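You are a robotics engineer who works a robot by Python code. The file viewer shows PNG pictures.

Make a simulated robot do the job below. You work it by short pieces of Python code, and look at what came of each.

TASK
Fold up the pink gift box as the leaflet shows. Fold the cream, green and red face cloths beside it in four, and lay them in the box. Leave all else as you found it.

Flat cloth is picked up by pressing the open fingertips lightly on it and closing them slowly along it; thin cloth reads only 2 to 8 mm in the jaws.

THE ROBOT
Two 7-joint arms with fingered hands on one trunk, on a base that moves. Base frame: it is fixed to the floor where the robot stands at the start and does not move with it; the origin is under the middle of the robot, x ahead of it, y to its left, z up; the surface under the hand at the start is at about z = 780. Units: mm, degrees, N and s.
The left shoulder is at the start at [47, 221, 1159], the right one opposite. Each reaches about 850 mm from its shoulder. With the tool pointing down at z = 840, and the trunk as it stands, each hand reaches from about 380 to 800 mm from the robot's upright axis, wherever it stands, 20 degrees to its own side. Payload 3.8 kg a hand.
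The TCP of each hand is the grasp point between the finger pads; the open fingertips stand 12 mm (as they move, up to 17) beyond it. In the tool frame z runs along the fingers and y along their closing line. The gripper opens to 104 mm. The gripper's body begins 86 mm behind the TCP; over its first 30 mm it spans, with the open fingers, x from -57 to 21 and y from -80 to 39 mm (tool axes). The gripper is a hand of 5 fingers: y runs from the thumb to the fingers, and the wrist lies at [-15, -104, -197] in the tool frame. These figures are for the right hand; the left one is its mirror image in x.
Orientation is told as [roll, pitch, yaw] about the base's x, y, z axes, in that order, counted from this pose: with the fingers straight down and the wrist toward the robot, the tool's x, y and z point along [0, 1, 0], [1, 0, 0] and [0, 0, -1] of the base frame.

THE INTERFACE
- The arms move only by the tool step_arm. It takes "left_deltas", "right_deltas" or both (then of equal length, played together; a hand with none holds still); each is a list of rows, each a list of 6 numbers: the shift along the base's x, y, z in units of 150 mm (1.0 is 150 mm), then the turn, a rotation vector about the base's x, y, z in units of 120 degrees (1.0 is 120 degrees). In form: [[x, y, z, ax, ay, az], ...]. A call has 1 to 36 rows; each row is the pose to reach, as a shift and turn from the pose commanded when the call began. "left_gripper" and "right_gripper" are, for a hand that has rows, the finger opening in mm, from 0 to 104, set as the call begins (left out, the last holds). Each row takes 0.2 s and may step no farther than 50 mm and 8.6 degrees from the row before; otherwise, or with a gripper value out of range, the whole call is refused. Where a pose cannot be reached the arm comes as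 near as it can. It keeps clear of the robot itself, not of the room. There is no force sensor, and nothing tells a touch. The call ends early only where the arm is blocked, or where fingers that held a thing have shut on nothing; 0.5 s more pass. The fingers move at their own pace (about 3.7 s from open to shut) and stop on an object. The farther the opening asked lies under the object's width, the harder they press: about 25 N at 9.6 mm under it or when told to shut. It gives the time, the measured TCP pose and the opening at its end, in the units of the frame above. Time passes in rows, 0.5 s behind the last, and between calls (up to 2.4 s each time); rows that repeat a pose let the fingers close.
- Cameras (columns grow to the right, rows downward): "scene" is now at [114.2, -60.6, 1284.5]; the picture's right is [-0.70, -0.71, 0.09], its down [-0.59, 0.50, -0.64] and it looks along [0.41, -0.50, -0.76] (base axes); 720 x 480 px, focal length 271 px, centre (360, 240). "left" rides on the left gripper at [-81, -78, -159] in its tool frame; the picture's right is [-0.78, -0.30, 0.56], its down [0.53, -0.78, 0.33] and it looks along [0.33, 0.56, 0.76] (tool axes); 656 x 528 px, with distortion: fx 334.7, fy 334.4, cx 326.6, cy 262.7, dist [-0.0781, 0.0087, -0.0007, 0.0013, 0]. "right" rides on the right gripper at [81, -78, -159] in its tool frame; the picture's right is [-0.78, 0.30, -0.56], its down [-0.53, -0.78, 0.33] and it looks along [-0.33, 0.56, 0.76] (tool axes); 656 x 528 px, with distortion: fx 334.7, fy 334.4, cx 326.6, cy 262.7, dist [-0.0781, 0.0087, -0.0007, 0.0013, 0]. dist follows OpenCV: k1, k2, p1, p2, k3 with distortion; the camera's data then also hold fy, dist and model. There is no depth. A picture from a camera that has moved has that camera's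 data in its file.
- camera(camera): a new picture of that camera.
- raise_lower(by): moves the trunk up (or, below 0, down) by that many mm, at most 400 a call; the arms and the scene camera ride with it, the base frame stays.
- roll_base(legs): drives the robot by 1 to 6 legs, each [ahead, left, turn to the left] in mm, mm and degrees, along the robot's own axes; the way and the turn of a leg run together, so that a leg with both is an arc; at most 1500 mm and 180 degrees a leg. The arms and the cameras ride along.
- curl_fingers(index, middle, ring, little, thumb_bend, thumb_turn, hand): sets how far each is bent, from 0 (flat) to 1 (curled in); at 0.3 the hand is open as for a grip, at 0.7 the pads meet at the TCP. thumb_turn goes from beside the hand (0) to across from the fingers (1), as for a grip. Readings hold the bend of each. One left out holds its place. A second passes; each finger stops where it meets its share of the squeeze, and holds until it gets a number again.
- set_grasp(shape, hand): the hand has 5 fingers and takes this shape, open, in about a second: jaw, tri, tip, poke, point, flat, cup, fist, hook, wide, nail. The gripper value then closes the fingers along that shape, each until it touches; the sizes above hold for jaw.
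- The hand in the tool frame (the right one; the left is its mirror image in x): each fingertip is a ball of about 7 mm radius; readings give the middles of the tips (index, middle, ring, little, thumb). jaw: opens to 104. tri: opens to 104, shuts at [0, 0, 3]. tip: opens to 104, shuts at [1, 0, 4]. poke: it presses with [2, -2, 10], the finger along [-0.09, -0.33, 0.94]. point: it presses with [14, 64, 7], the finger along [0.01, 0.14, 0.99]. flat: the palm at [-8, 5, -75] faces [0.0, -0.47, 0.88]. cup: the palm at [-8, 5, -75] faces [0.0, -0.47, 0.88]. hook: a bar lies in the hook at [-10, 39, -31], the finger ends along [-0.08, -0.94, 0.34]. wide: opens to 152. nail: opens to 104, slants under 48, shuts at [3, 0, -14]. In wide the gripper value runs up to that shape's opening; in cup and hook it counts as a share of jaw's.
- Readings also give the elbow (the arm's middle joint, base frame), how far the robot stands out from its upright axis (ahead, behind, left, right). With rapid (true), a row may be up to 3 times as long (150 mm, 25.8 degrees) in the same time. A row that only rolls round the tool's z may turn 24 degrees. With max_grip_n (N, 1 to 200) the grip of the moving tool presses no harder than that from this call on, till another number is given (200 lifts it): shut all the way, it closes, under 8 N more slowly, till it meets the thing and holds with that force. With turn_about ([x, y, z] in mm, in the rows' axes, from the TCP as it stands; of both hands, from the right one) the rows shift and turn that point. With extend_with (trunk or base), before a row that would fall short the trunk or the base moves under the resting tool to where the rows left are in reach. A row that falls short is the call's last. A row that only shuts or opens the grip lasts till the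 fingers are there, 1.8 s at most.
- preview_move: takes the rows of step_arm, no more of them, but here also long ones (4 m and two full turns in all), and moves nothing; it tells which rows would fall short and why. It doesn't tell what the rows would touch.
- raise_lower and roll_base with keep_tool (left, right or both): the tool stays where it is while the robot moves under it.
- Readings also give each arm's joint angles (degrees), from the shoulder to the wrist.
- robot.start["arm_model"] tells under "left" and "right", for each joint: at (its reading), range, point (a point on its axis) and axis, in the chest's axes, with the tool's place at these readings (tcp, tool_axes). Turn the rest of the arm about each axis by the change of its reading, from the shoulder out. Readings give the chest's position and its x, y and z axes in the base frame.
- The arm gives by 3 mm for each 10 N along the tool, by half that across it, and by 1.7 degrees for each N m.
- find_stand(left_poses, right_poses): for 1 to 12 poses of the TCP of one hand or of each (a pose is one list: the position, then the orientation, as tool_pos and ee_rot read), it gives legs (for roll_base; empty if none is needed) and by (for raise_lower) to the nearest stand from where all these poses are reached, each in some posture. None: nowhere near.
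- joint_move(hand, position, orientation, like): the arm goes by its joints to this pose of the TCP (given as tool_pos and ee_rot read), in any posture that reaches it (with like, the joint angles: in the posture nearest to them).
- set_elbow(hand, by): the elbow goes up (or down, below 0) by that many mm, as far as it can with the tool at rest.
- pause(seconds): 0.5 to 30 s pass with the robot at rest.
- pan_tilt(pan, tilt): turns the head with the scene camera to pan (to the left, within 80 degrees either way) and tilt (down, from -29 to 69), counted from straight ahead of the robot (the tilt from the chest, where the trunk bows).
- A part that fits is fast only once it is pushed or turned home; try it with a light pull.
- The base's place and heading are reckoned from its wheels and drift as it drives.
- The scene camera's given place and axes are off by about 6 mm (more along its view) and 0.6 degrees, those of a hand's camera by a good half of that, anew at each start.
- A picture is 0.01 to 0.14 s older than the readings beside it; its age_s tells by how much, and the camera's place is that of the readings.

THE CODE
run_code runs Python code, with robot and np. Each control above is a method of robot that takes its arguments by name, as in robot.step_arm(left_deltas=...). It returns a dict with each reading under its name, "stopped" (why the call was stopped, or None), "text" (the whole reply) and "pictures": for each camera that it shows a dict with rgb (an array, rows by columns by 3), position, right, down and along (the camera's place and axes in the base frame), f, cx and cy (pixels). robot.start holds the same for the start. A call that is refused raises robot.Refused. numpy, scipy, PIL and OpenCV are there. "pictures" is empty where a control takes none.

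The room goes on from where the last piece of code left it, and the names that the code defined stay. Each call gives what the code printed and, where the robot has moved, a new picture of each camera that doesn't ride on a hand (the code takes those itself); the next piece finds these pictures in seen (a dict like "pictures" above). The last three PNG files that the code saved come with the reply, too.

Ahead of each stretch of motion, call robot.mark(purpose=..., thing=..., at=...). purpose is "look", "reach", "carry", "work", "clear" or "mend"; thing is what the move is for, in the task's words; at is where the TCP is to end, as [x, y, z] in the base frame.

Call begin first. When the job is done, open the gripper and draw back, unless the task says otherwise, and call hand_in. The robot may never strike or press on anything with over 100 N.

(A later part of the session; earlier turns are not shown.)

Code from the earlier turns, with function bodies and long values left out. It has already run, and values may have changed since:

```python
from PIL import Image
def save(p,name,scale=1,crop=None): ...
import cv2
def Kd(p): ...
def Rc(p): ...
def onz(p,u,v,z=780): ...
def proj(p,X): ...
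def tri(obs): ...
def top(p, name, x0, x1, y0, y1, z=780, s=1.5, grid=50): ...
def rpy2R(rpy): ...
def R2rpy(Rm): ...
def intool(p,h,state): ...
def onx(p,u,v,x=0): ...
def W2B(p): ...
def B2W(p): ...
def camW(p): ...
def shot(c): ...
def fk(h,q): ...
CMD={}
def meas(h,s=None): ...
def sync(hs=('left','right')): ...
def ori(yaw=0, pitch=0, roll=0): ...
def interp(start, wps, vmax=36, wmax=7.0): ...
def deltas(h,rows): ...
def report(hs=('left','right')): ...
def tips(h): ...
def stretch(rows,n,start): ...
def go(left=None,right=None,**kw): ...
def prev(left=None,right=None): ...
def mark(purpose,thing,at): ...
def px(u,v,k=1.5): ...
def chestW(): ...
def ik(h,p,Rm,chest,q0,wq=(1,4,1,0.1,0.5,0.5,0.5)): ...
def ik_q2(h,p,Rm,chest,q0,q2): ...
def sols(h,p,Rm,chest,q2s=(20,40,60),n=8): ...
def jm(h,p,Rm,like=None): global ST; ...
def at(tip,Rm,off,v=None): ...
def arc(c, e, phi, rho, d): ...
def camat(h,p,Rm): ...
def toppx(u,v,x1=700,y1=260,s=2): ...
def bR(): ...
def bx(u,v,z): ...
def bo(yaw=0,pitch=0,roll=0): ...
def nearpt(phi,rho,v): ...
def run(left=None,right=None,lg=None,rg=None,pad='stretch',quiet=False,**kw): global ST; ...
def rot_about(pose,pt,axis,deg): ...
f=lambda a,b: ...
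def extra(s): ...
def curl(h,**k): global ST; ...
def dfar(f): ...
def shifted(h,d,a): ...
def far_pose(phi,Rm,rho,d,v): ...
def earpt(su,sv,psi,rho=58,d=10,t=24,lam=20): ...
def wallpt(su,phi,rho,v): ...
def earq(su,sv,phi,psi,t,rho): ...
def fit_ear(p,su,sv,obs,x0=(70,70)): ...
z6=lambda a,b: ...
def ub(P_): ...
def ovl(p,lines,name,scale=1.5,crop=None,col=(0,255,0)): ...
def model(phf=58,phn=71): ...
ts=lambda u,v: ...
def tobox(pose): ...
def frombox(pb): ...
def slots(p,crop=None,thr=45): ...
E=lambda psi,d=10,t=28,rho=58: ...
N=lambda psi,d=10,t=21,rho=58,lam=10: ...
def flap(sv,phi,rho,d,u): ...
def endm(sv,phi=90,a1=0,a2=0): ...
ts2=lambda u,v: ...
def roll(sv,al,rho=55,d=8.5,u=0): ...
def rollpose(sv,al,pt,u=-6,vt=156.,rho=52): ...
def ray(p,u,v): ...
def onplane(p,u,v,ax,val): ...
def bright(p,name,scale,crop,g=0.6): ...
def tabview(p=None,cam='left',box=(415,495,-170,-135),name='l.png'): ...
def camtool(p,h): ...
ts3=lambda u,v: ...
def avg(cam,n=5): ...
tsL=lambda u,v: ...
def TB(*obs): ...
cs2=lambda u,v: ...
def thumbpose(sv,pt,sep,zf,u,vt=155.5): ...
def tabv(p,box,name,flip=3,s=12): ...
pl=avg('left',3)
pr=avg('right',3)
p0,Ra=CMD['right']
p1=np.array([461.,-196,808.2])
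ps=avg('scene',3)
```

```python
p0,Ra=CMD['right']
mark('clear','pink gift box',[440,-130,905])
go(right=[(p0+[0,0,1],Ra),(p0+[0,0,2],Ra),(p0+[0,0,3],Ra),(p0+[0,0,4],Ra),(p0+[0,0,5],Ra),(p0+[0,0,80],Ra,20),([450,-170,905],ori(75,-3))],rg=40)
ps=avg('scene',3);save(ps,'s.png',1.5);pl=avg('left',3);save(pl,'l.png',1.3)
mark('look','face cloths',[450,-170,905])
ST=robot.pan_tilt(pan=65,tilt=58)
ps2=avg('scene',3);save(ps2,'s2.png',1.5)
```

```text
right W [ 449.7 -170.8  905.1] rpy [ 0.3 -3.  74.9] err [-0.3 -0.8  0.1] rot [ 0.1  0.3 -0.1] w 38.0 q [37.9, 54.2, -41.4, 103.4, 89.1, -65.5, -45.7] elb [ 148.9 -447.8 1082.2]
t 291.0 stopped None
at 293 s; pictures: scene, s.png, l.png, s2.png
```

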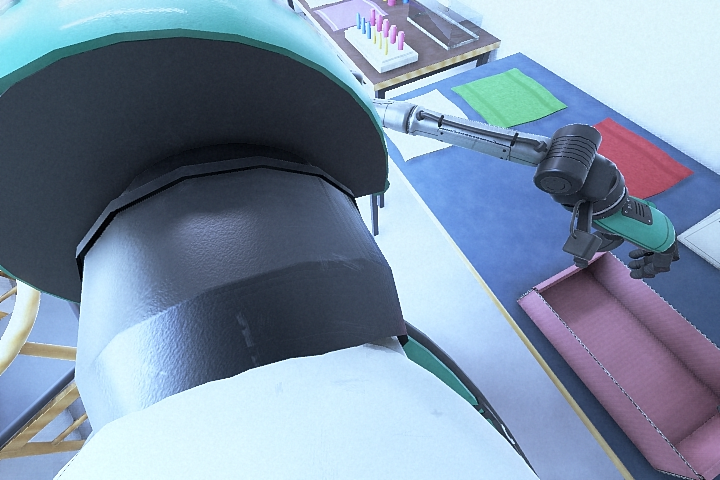

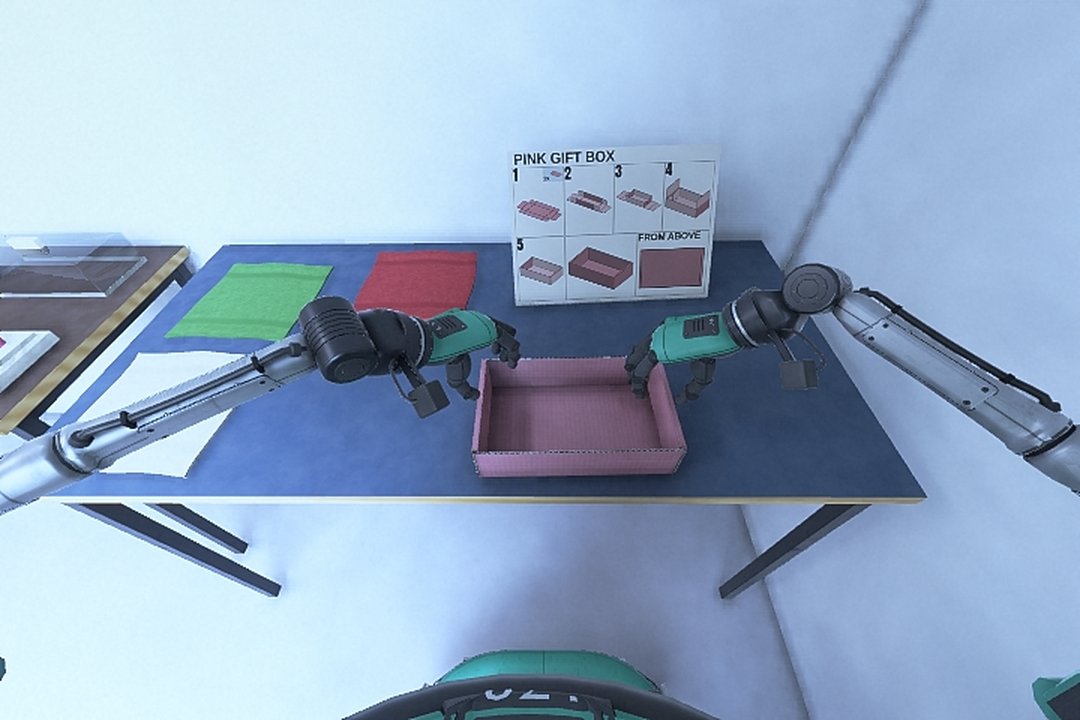

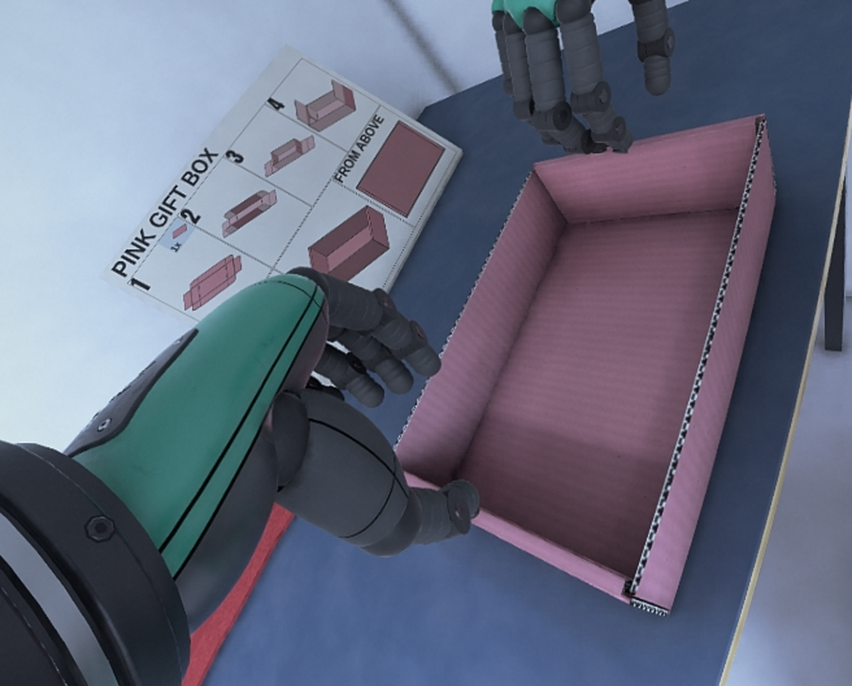

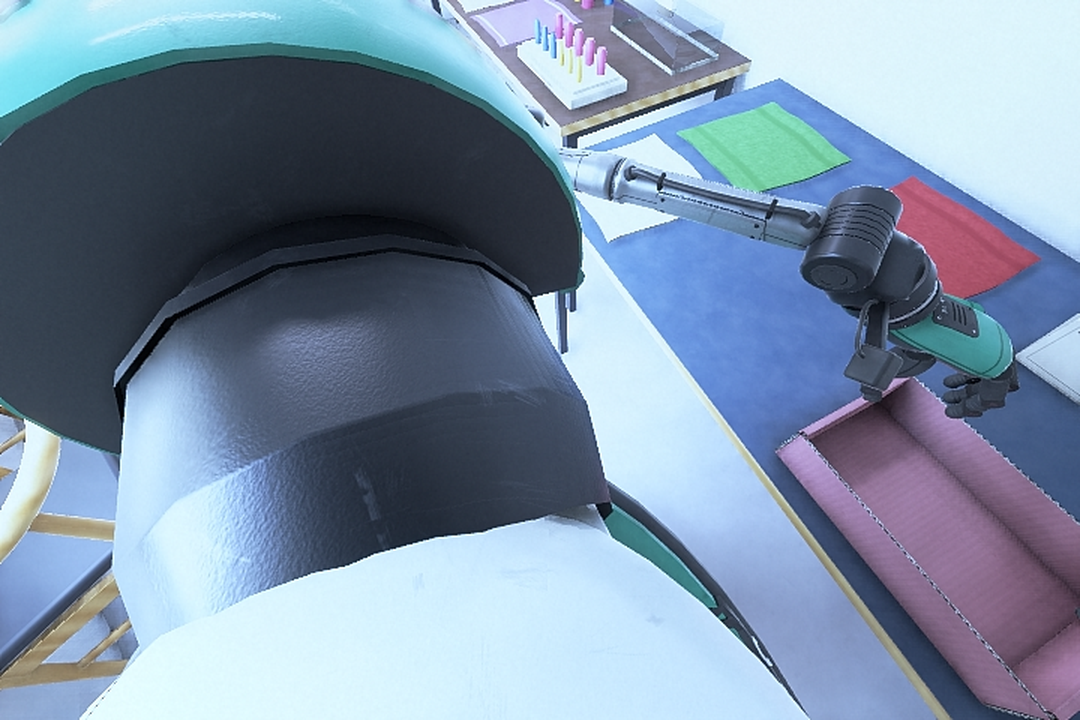

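```python
pr=avg('right',3);save(pr,'r.png',1.5)
for (u,v) in [(55,440),(30,523),(110,530),(110,590),(0,690),(125,660),(60,430),(563,350),(572,310)]:
    r=ray(ps2,*px(u,v));print((u,v),r*100,[onz(ps2,*px(u,v),z)[:2] for z in (0,450,800)])
print(ST['text'][:3000])
```

```text
(55, 440) [-62.6  53.8 -56.5] [array([-1423.3,  1337.2]), array([-924.6,  909. ]), array([-536.7,  575.9])]
(30, 523) [-67.7  43.2 -59.6] [array([-1459.8,  1033.2]), array([-948.8,  707.2]), array([-551.4,  453.8])]
(110, 530) [-62.7  40.7 -66.5] [array([-1202.3,   883.1]), array([-778. ,  607.7]), array([-447.9,  393.5])]
(110, 590) [-64.6  32.2 -69.2] [array([-1188.3,   687.1]), array([-768.7,  477.7]), array([-442.3,  314.8])]
(0, 690) [-73.   23.3 -64.3] [array([-1460. ,   550.3]), array([-949. ,  386.9]), array([-551.5,  259.8])]
(125, 660) [-64.9  22.1 -72.8] [array([-1134. ,   471.1]), array([-732.6,  334.4]), array([-420.5,  228. ])]
(60, 430) [-61.8  55.  -56.2] [array([-1411.1,  1374.9]), array([-916.5,  934. ]), array([-531.8,  591. ])]
(563, 350) [ 23.1  47.4 -85. ] [array([421.7, 810.4]), array([299.4, 559.4]), array([204.4, 364.3])]
(572, 310) [ 28.8  53.5 -79.5] [array([542.3, 964.6]), array([379.5, 661.8]), array([252.8, 426.3])]
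time_s: 292.7
left_tool_pos: [461.5, -83.9, 934.8]
left_ee_rot: [-0.5, -14.0, -62.9]
left_gripper_width: 51.1
left_shape: jaw
left_bend: [0.51, 0.51, 0.51, 0.51, 0.5, 1.0]
left_fingertips: [[-5.9, 31.9, 4.2], [10.1, 32.5, 4.4], [28.2, 32.5, 0.1], [42.6, 34.3, -12.5], [0.4, -34.5, 3.2]]
left_joint angles: [47.3, 54.5, -60.3, 119.7, 49.1, -43.9, 18.6]
left_elbow: [302.1, 368.1, 1096.0]
right_tool_pos: [376.0, -300.1, 904.9]
right_ee_rot: [0.3, -3.0, 57.2]
right_gripper_width: 38.0
right_shape: jaw
right_bend: [0.55, 0.55, 0.55, 0.54, 0.55, 1.0]
right_fingertips: [[5.8, 26.7, 3.1], [-11.5, 26.4, 2.3], [-27.6, 27.0, 0.6], [-41.8, 29.8, -12.1], [0.0, -27.3, 3.3]]
right_joint angles: [37.9, 54.1, -41.4, 103.3, 89.2, -65.6, -45.9]
right_elbow: [4.9, -471.9, 1082.2]
trunk travel left (down, up): [-297.0, 159.0]
robot x, y, heading: [3.7, 1.1, -18.3]
stands out: [530.0, 350.0, 520.0, 530.0]
chest position: [-9.8, 3.2, 1226.6]
chest axes: [[0.9474, -0.3129, -0.0677], [0.3136, 0.9495, 0.0], [0.0643, -0.0213, 0.9977]]
head pan, tilt: [65.0, 57.9]
at 293 s; pictures: r.png
```

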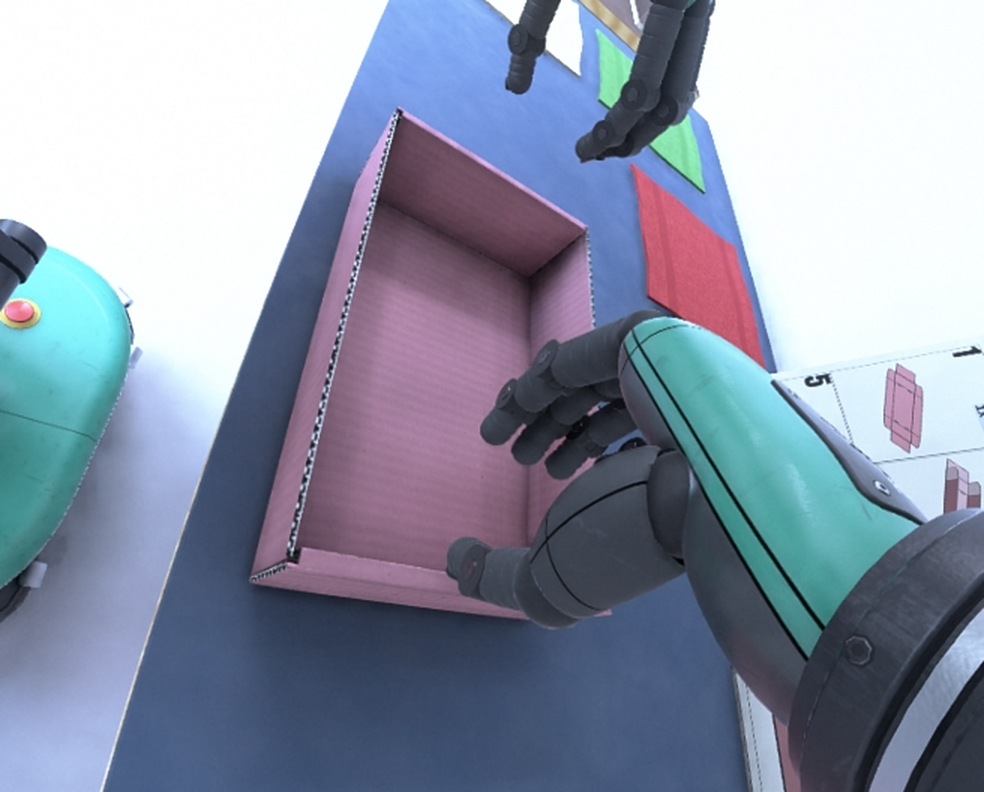

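```python
lane=[[[-350,300,0],[-350,1000,0],[300,1000,0],[300,300,0]],[[0,300,0],[0,1000,0]],[[-350,650,0],[300,650,0]]]
ovl(pr,lane,'r.png',1.3,col=(255,0,0));ovl(ps2,lane,'s2.png',1.3,col=(255,0,0))
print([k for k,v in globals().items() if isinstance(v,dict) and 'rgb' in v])
st=robot.start['pictures'];print(st.keys())
ims=[ovl(camW(st[c]),lane,None,1,col=(255,0,0)) for c in st]
H=max(i.shape[0] for i in ims)
Image.fromarray(np.hstack([np.pad(i,((0,H-i.shape[0]),(0,0),(0,0))) for i in ims])).save('st.png')
```

```text
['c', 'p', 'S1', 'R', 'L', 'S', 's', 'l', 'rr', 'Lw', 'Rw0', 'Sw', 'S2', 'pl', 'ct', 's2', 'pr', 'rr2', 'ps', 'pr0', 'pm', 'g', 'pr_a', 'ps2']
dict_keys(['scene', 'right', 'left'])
at 293 s; pictures: r.png, s2.png
```

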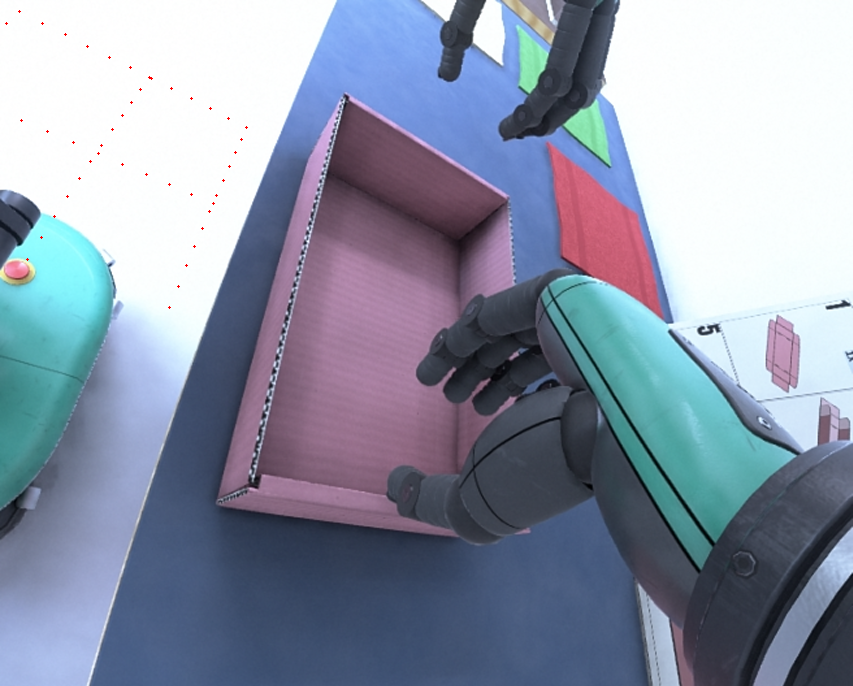

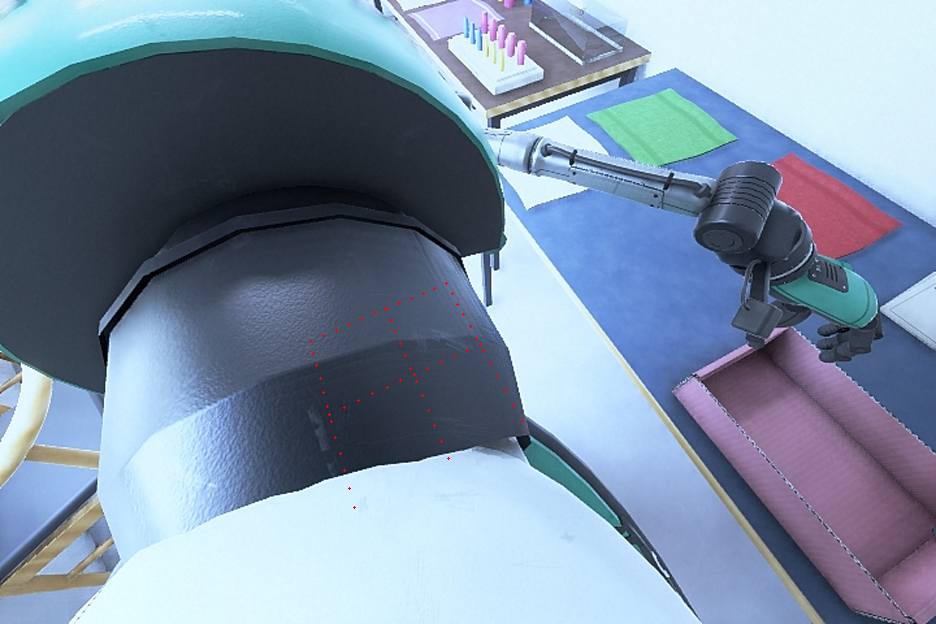

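```python
mark('reach','cream face cloth',[500,660,935])
ST=robot.pan_tilt(pan=0,tilt=52)
ST=robot.roll_base(legs=[[35,600,0.5]])
print(extra(ST),ST['stopped'],ST['robot x, y, heading']);sync();report()
b=ST['robot x, y, heading'];print(B2W([b[0],b[1],0]))
ps=avg('scene',4);pl=avg('left',3);pr=avg('right',3)
save(ps,'s.png',1.5);save(pl,'l.png',1.3);save(pr,'r.png',1.3)
```

```text
None [214.3, 564.7, -17.7]
left W [496.1 672.  934.9] rpy [ -0.4 -13.9 -44.4] err [0. 0. 0.] rot [0. 0. 0.] w 51.1 q [47.3, 54.5, -60.3, 119.7, 49.1, -43.9, 18.6] elb [ 201.3 1050.9 1096.1]
right W [483.7 440.1 904.9] rpy [ 0.3 -3.1 75.7] err [0. 0. 0.] rot [0. 0. 0.] w 38.0 q [38.0, 54.1, -41.4, 103.3, 89.2, -65.6, -45.9] elb [ 186.8  160.9 1082. ]
t 298.3 stopped None
[ 31.4 603.2   0. ]
at 298 s; pictures: scene, s.png, l.png, r.png
```

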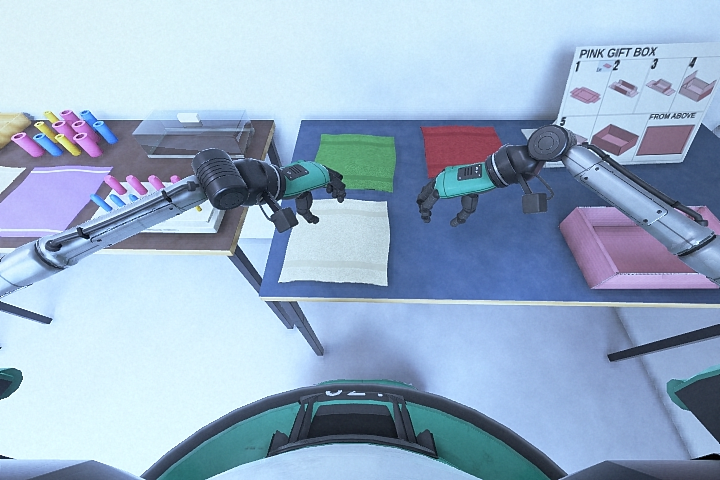

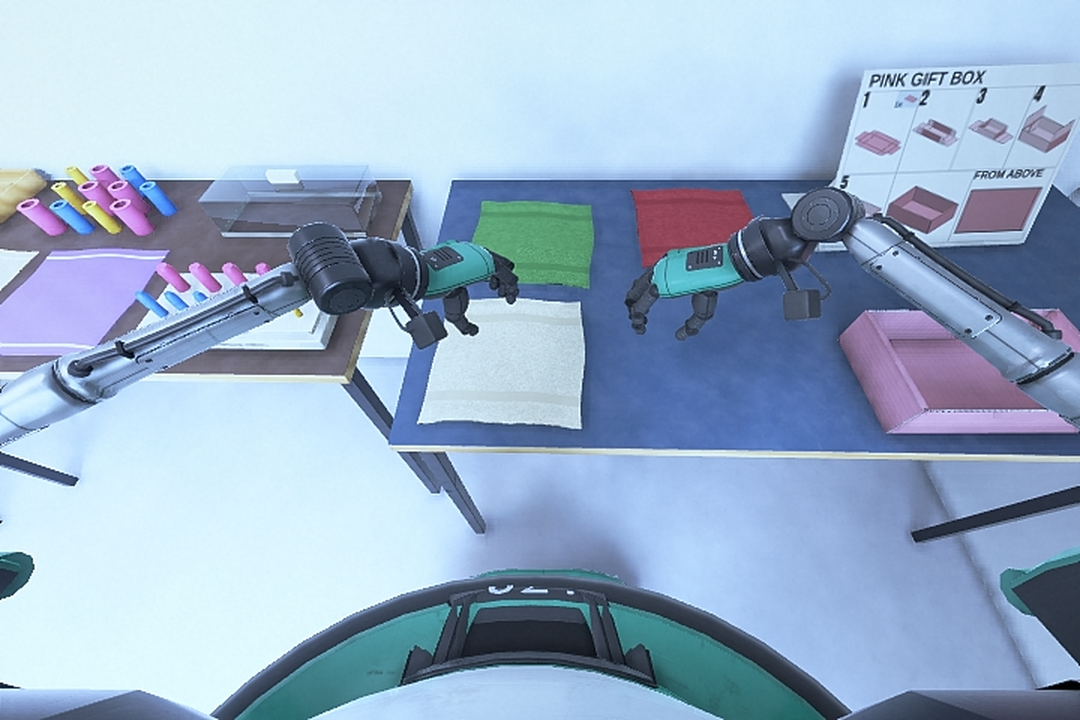

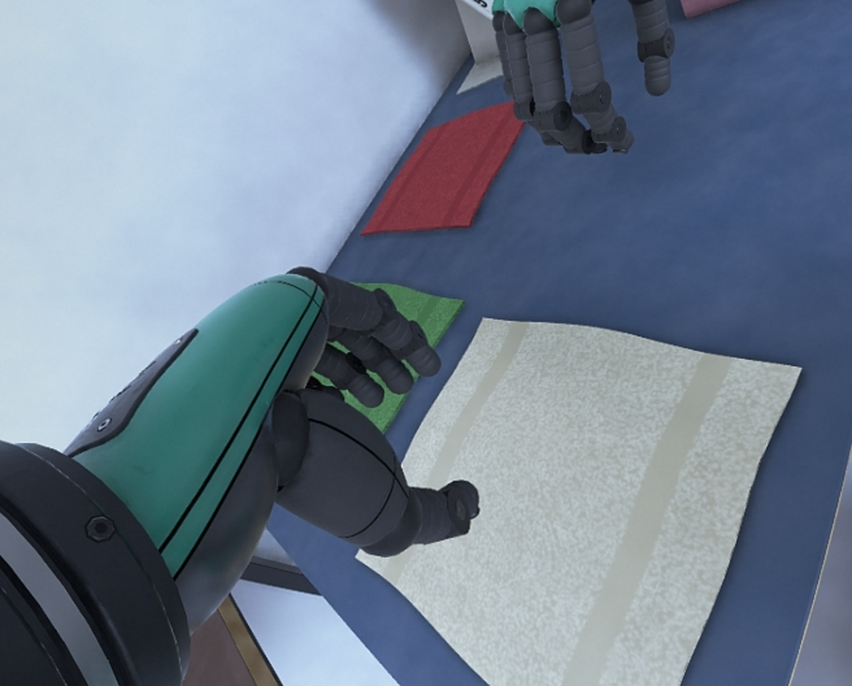

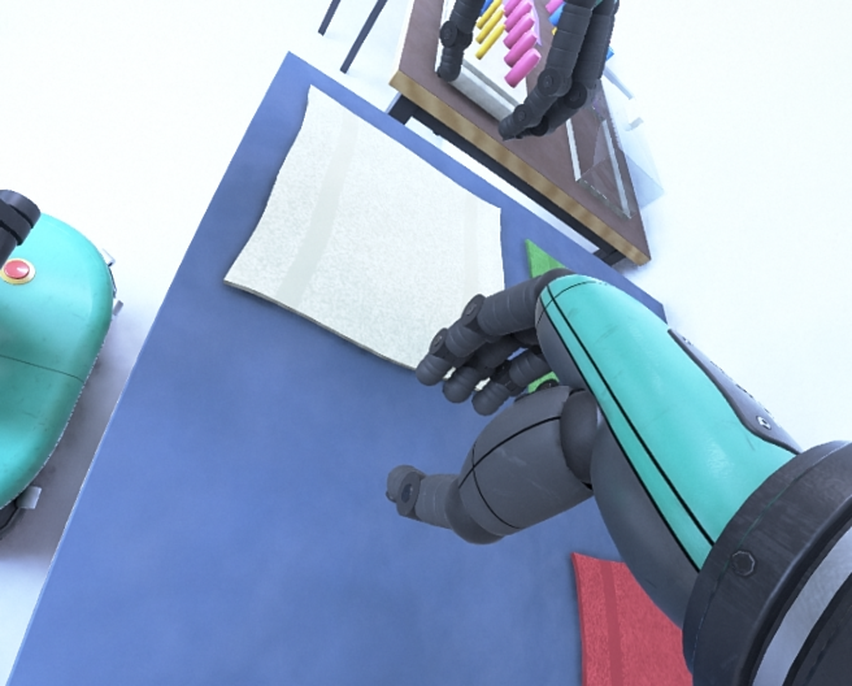

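```python
ims=[top(p,None,340,720,480,850,z=783,s=1.4) for p in (ps,pl,pr)]
Image.fromarray(np.hstack(ims)).save('t.png')
def outline(p,box,z,test,s=2):
    x0,x1,y0,y1=box
    im=top(p,None,x0,x1,y0,y1,z=z,s=s,grid=0).astype(float)
    m=test(im).astype(np.uint8)
    m=cv2.morphologyEx(m,cv2.MORPH_OPEN,np.ones((5,5),np.uint8))
    cs,_=cv2.findContours(m,cv2.RETR_EXTERNAL,cv2.CHAIN_APPROX_NONE)
    c=max(cs,key=cv2.contourArea)[:,0,:]
    return np.stack([x1-c[:,1]/s,y1-c[:,0]/s],1)
def edges(P,ys=(),xs=()):
    for y in ys:
        q=P[abs(P[:,1]-y)<1.0]
        if len(q): print(' Y',y,'X',q[:,0].min(),q[:,0].max(),'mid',(q[:,0].min()+q[:,0].max())/2,'len',q[:,0].max()-q[:,0].min())
    for x in xs:
        q=P[abs(P[:,0]-x)<1.0]
        if len(q): print(' X',x,'Y',q[:,1].min(),q[:,1].max(),'mid',(q[:,1].min()+q[:,1].max())/2,'len',q[:,1].max()-q[:,1].min())
creamT=lambda im:(im[...,0]>140)&(im[...,2]-im[...,0]<30)
for n,p in (('s',ps),('l',pl),('r',pr)):
    P=outline(p,(375,690,500,812),783,creamT);print(n);edges(P,ys=(555,600,660,720,770),xs=(420,480,530,580,640))
save(pr,'r.png',4,(160,160,340,300));save(pl,'l.png',4,(450,230,640,400))
```

```text
s
 Y 600 X 441.5 455.5 mid 448.5 len 14.0
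 Y 660 X 449.5 455.0 mid 452.25 len 5.5
l
 Y 555 X 393.0 646.5 mid 519.75 len 253.5
 Y 600 X 400.0 651.5 mid 525.75 len 251.5
 Y 660 X 402.0 659.0 mid 530.5 len 257.0
 Y 720 X 406.5 566.5 mid 486.5 len 160.0
 Y 770 X 470.0 636.5 mid 553.25 len 166.5
 X 420 Y 543.0 738.0 mid 640.5 len 195.0
 X 480 Y 536.0 776.0 mid 656.0 len 240.0
 X 530 Y 530.0 786.0 mid 658.0 len 256.0
 X 580 Y 529.5 780.5 mid 655.0 len 251.0
 X 640 Y 530.0 780.5 mid 655.25 len 250.5
r
 Y 555 X 396.0 566.0 mid 481.0 len 170.0
 Y 600 X 403.5 596.5 mid 500.0 len 193.0
 Y 660 X 405.0 653.0 mid 529.0 len 248.0
 Y 720 X 409.5 656.0 mid 532.75 len 246.5
 Y 770 X 408.0 656.0 mid 532.0 len 248.0
 X 420 Y 549.5 798.0 mid 673.75 len 248.5
 X 480 Y 542.0 793.5 mid 667.75 len 251.5
 X 530 Y 535.5 790.5 mid 663.0 len 255.0
 X 580 Y 584.0 786.0 mid 685.0 len 202.0
 X 640 Y 649.0 786.0 mid 717.5 len 137.0
at 298 s; pictures: t.png, r.png, l.png
```

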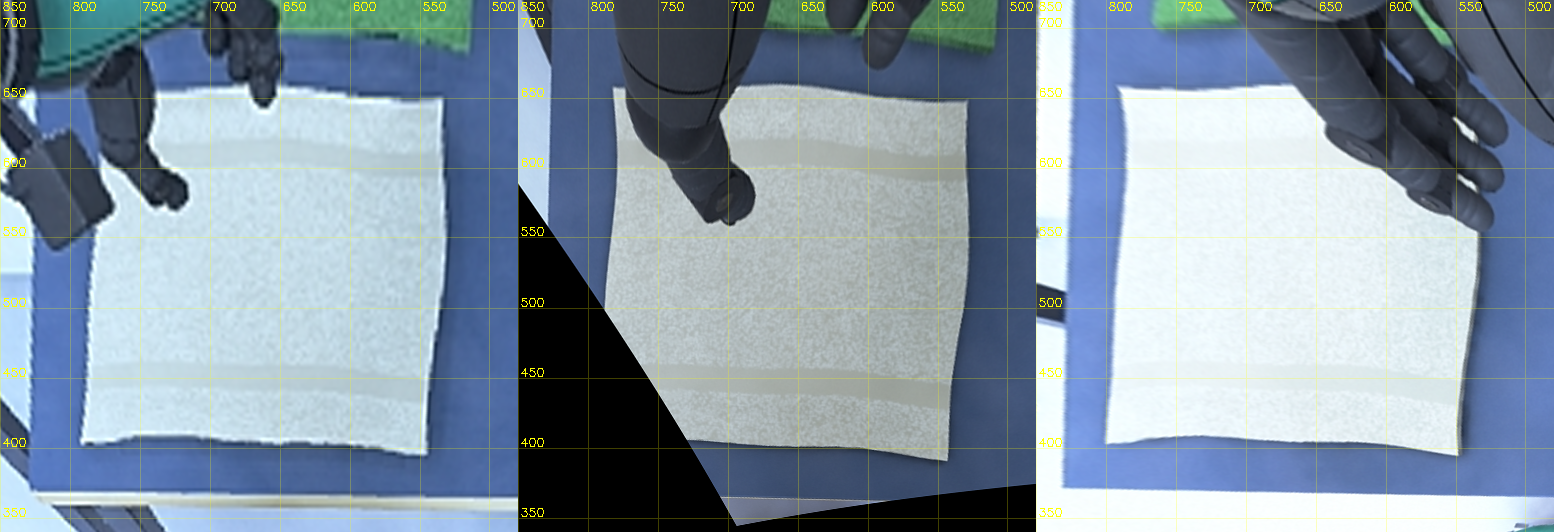

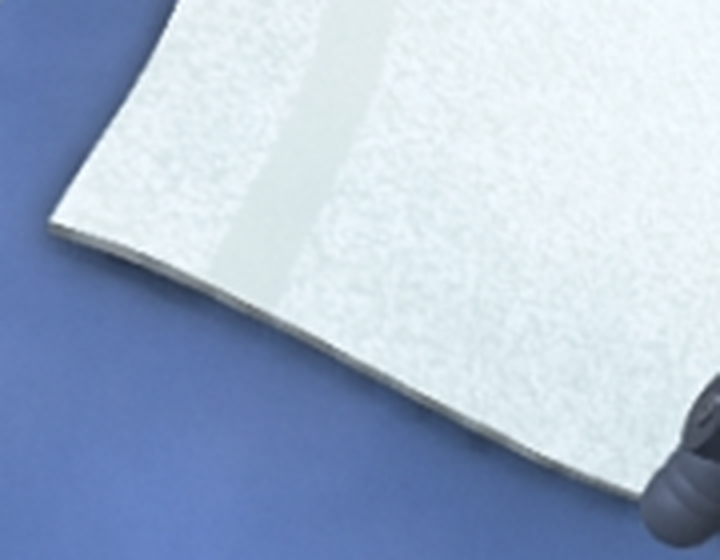

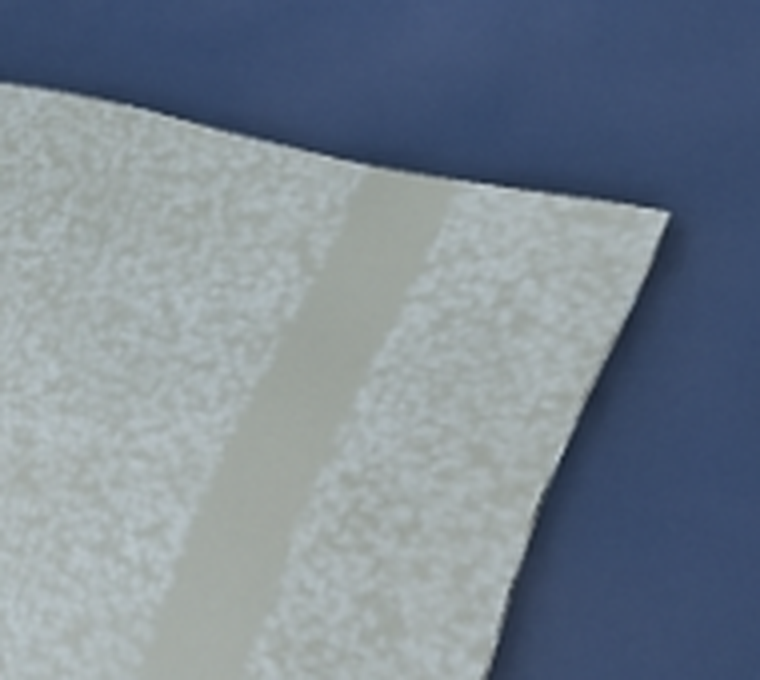

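```python
RR=ori(7,-0.8,3);RL=ori(-13,-0.8,-3)
PR=np.array([522,560,798.]);PL=np.array([532,760,798.])
wr=[(PR+[0,-8,45],RR),(PR+[0,0,10],RR,20),(PR,RR,5)]
wl=[(PL+[0,5,45],RL),(PL+[0,0,10],RL,20),(PL,RL,5)]
a=interp(CMD['right'],wr[:1]);b_=interp(CMD['left'],wl[:1])
n=max(len(a),len(b_))
rr_=stretch(a,n,CMD['right'])+interp(a[-1],wr[1:]);ll_=stretch(b_,n,CMD['left'])+interp(b_[-1],wl[1:])
# clearance between the hand cameras along the way
print([round(float(np.linalg.norm((r[0]+r[1]@[81,-78,-159])-(l[0]+l[1]@[-81,-78,-159])))) for r,l in zip(rr_,ll_)])
print(robot.preview_move(left_deltas=deltas('left',ll_),right_deltas=deltas('right',rr_))['text'])
```

```text
[297, 274, 251, 227, 204, 181, 159, 138, 117, 98, 92, 85, 85, 85]
every row is in reach
left fingertips at the last pose, as now bent (base frame): [[763.0, 540.0, 795.0], [772.0, 555.0, 794.0], [782.0, 569.0, 797.0], [791.0, 582.0, 809.0], [710.0, 579.0, 795.0]]
right fingertips at the last pose, as now bent (base frame): [[696.0, 375.0, 795.0], [693.0, 359.0, 795.0], [690.0, 343.0, 797.0], [690.0, 327.0, 808.0], [641.0, 380.0, 795.0]]
at 298 s; pictures: scene
```

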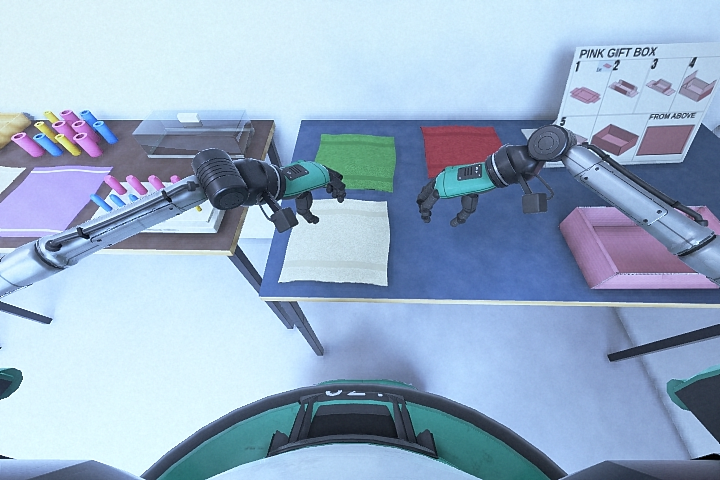

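```python
mark('reach','cream face cloth',PR)
run(left=ll_,right=rr_,lg=60,rg=60,max_grip_n=15)
print(tips('left'),tips('right'))
ps=avg('scene',3);pl=avg('left',3);pr=avg('right',3)
save(ps,'s.png',3,(200,130,480,330));save(pl,'l.png',1.3);save(pr,'r.png',1.3)
```

```text
left W [532.2 761.3 798.7] rpy [ -3.1  -0.8 -13.1] err [0.2 1.3 0.7] rot [-0.1  0.  -0.1] w 62.4 q [37.4, 47.5, -59.0, 101.5, 30.3, -50.7, 43.1] elb [ 191.3 1026.7 1052.1]
right W [521.8 560.3 798.9] rpy [ 2.9 -0.9  7. ] err [-0.2  0.3  0.9] rot [-0.1 -0.1 -0. ] w 58.0 q [29.3, 25.9, -51.4, 99.8, 10.4, -66.8, 48.6] elb [195.9 279.4 986.1]
t 302.4 stopped None
[[566.6 747.3 795.5]
 [570.8 763.  794.5]
 [574.9 780.5 797.4]
 [581.1 794.7 807.9]
 [496.  769.2 794. ]] [[556.9 570.9 795.8]
 [559.6 553.9 795.7]
 [561.7 537.9 798.3]
 [565.5 522.5 809.7]
 [484.4 556.2 795.4]]
at 302 s; pictures: scene, s.png, l.png, r.png
```

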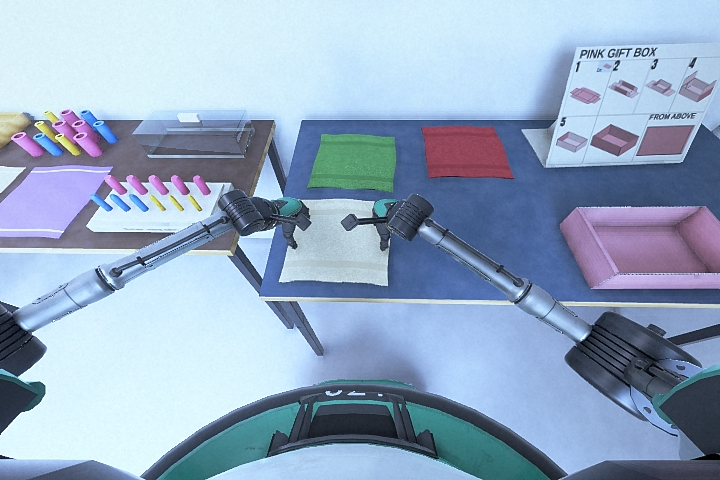

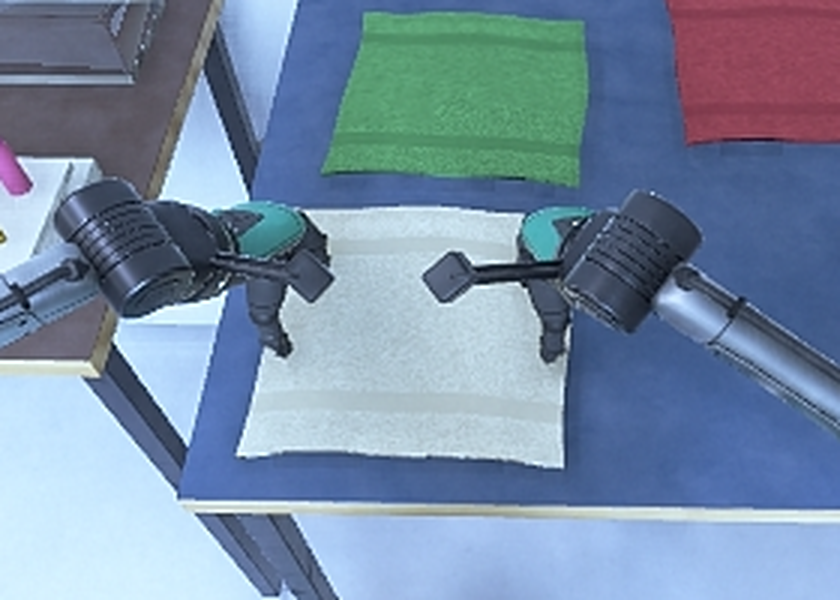

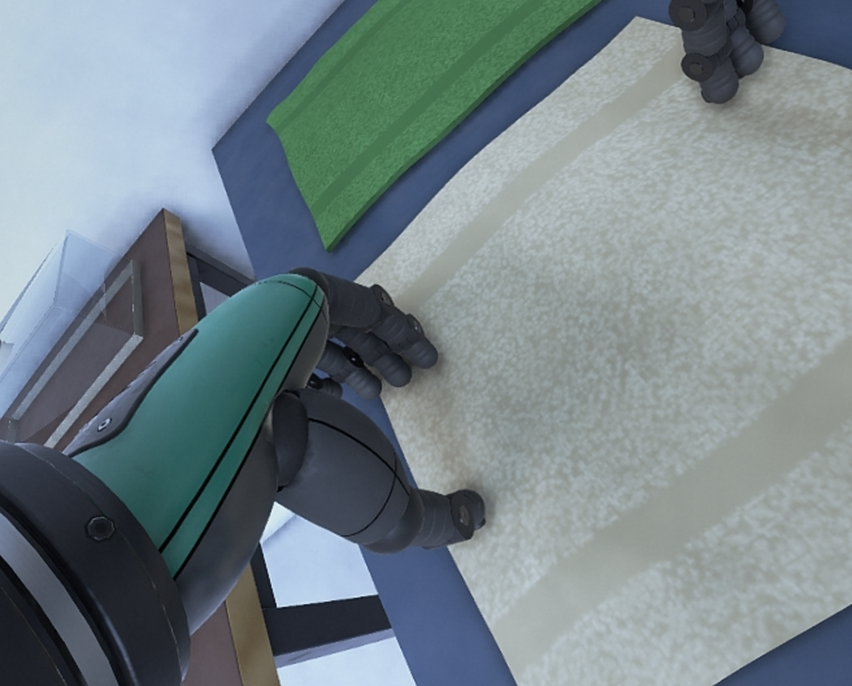

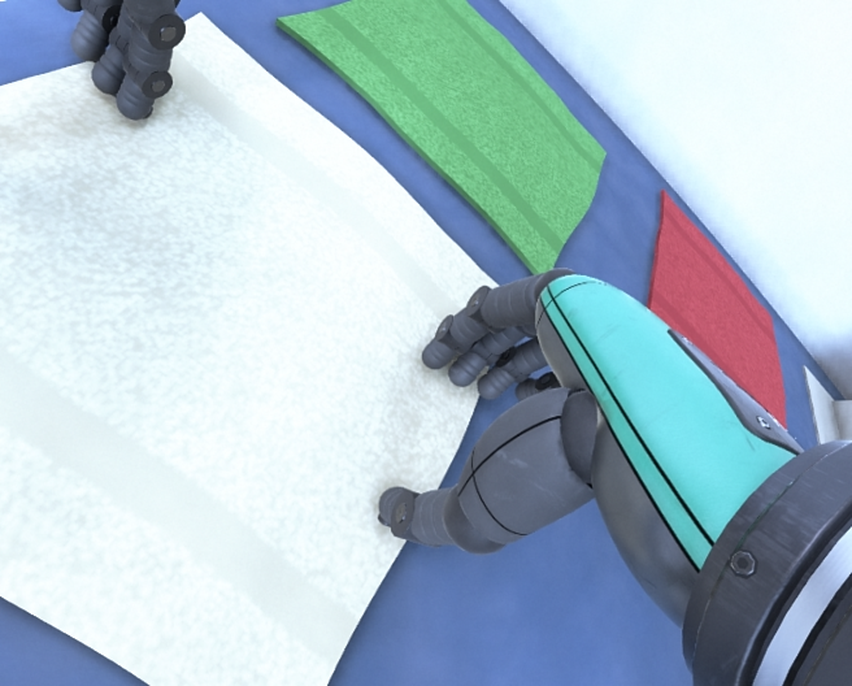

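```python
PR[2]=PL[2]=795.5
go(left=[(PL,RL)],right=[(PR,RR)])
print(tips('left'),tips('right'))
pl2=avg('left',3);pr2=avg('right',3)
def side(ims,name):
    H=max(i.shape[0] for i in ims)
    Image.fromarray(np.hstack([np.pad(i,((0,H-i.shape[0]),(0,4),(0,0))) for i in ims])).save(name)
def crop(p,c,k): return cv2.resize(p['rgb'][c[1]:c[3],c[0]:c[2]],None,fx=k,fy=k,interpolation=cv2.INTER_CUBIC)
side([crop(pl2,(490,0,620,110),5),crop(pr2,(40,0,170,110),5)],'t.png')
```

```text
left W [531.6 761.3 797.7] rpy [ -3.1  -0.9 -13.2] err [-0.4  1.3  2.2] rot [-0.1 -0.1 -0.2] w 48.9 q [37.2, 47.4, -59.0, 101.4, 30.1, -50.5, 43.1] elb [ 191.3 1026.7 1052.1]
right W [521.9 560.5 796.6] rpy [ 2.9 -0.9  7. ] err [-0.1  0.5  1.1] rot [-0.1 -0.1 -0. ] w 58.1 q [29.2, 25.9, -51.5, 99.4, 10.3, -66.5, 48.6] elb [195.9 279.3 985. ]
t 303.1 stopped None
[[560.6 748.5 794.6]
 [564.4 765.3 794.3]
 [564.7 781.9 796.4]
 [569.7 796.4 807.9]
 [501.  768.9 793.5]] [[557.1 571.  793.5]
 [560.7 554.1 794.2]
 [561.9 538.  796. ]
 [565.6 522.7 807.4]
 [484.5 556.3 793.1]]
at 303 s; pictures: scene, t.png
```

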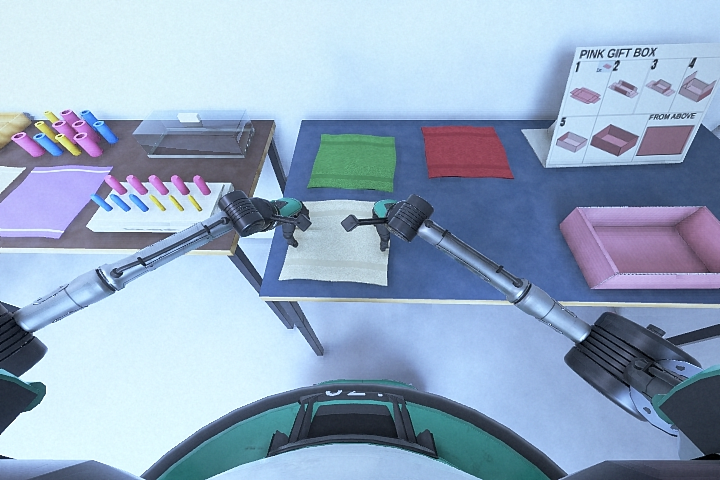

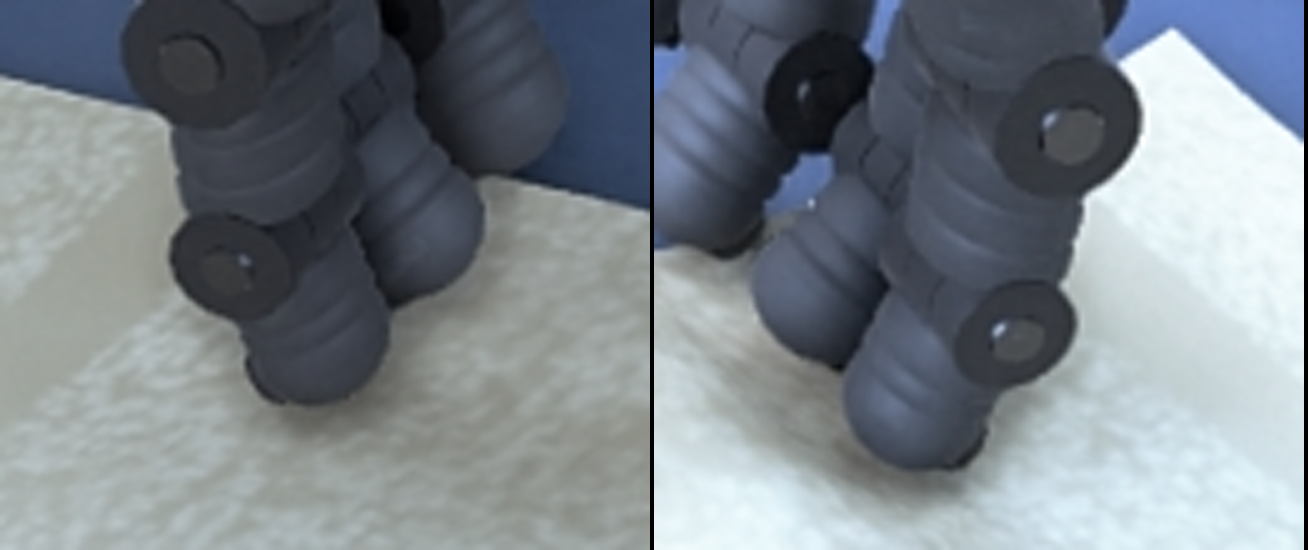

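```python
save(pl2,'l.png',1.3);save(pr2,'r.png',1.3)
ps=avg('scene',3)
side([top(p,None,340,720,480,850,z=783,s=1.4) for p in (ps,pl2,pr2)],'t.png')
print(ST['left_bend'],ST['right_bend'])
```

```text
[0.52, 0.52, 0.55, 0.55, 0.51, 1.0] [0.47, 0.48, 0.48, 0.47, 0.48, 1.0]
at 303 s; pictures: l.png, r.png, t.png
```

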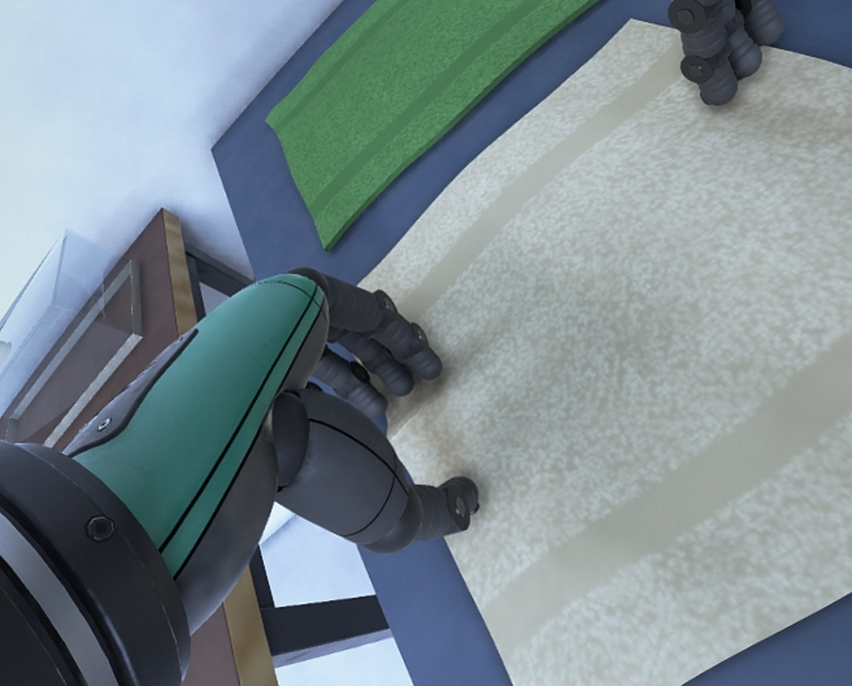

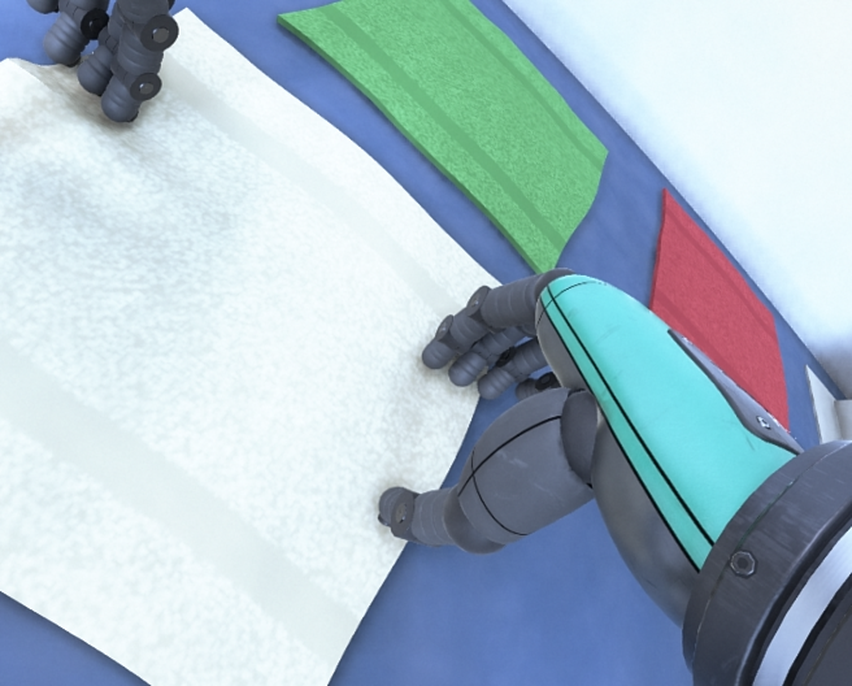

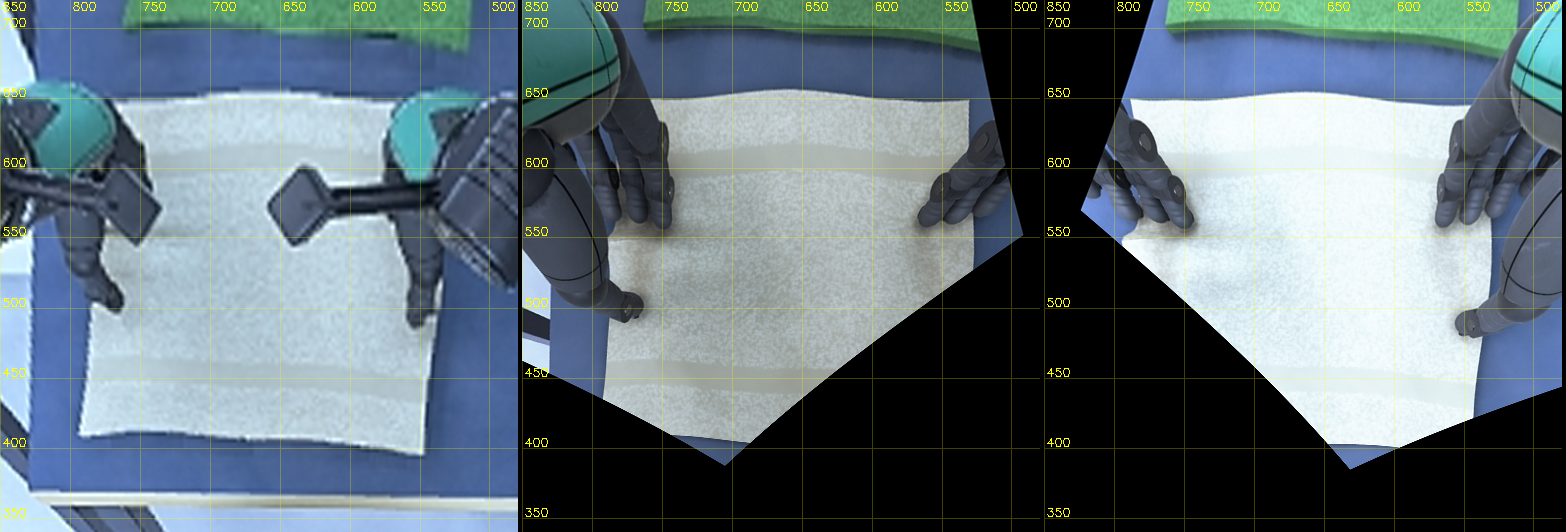

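```python
PR[2]=794.0
mark('work','cream face cloth',PR)
run(left=[(PL,RL)]*10,right=[(PR,RR)]*10,lg=0,rg=0,max_grip_n=15)
print(ST['left_bend'],ST['right_bend'])
ps=avg('scene',3);pl=avg('left',3);pr=avg('right',3)
save(pl,'l.png',1.3);save(pr,'r.png',1.3)
side([top(p,None,340,720,480,850,z=783,s=1.4) for p in (ps,pl,pr)],'t.png')
```

```text
left W [531.7 761.  797.6] rpy [ -3.2  -0.9 -13.2] err [-0.3  1.   2.1] rot [-0.2 -0.1 -0.2] w 9.6 q [37.2, 47.4, -59.0, 101.4, 30.1, -50.4, 43.1] elb [ 191.3 1026.7 1052.1]
right W [522.6 561.3 796.9] rpy [ 3.1 -1.   7.1] err [0.6 1.3 2.9] rot [ 0.1 -0.2  0.1] w 2.2 q [29.2, 25.7, -51.4, 99.3, 10.2, -66.3, 48.7] elb [196.7 280.5 984.8]
t 305.8 stopped None
[0.67, 0.68, 0.7, 0.7, 0.67, 1.0] [0.68, 0.7, 0.71, 0.71, 0.63, 1.0]
at 306 s; pictures: scene, l.png, r.png, t.png
```

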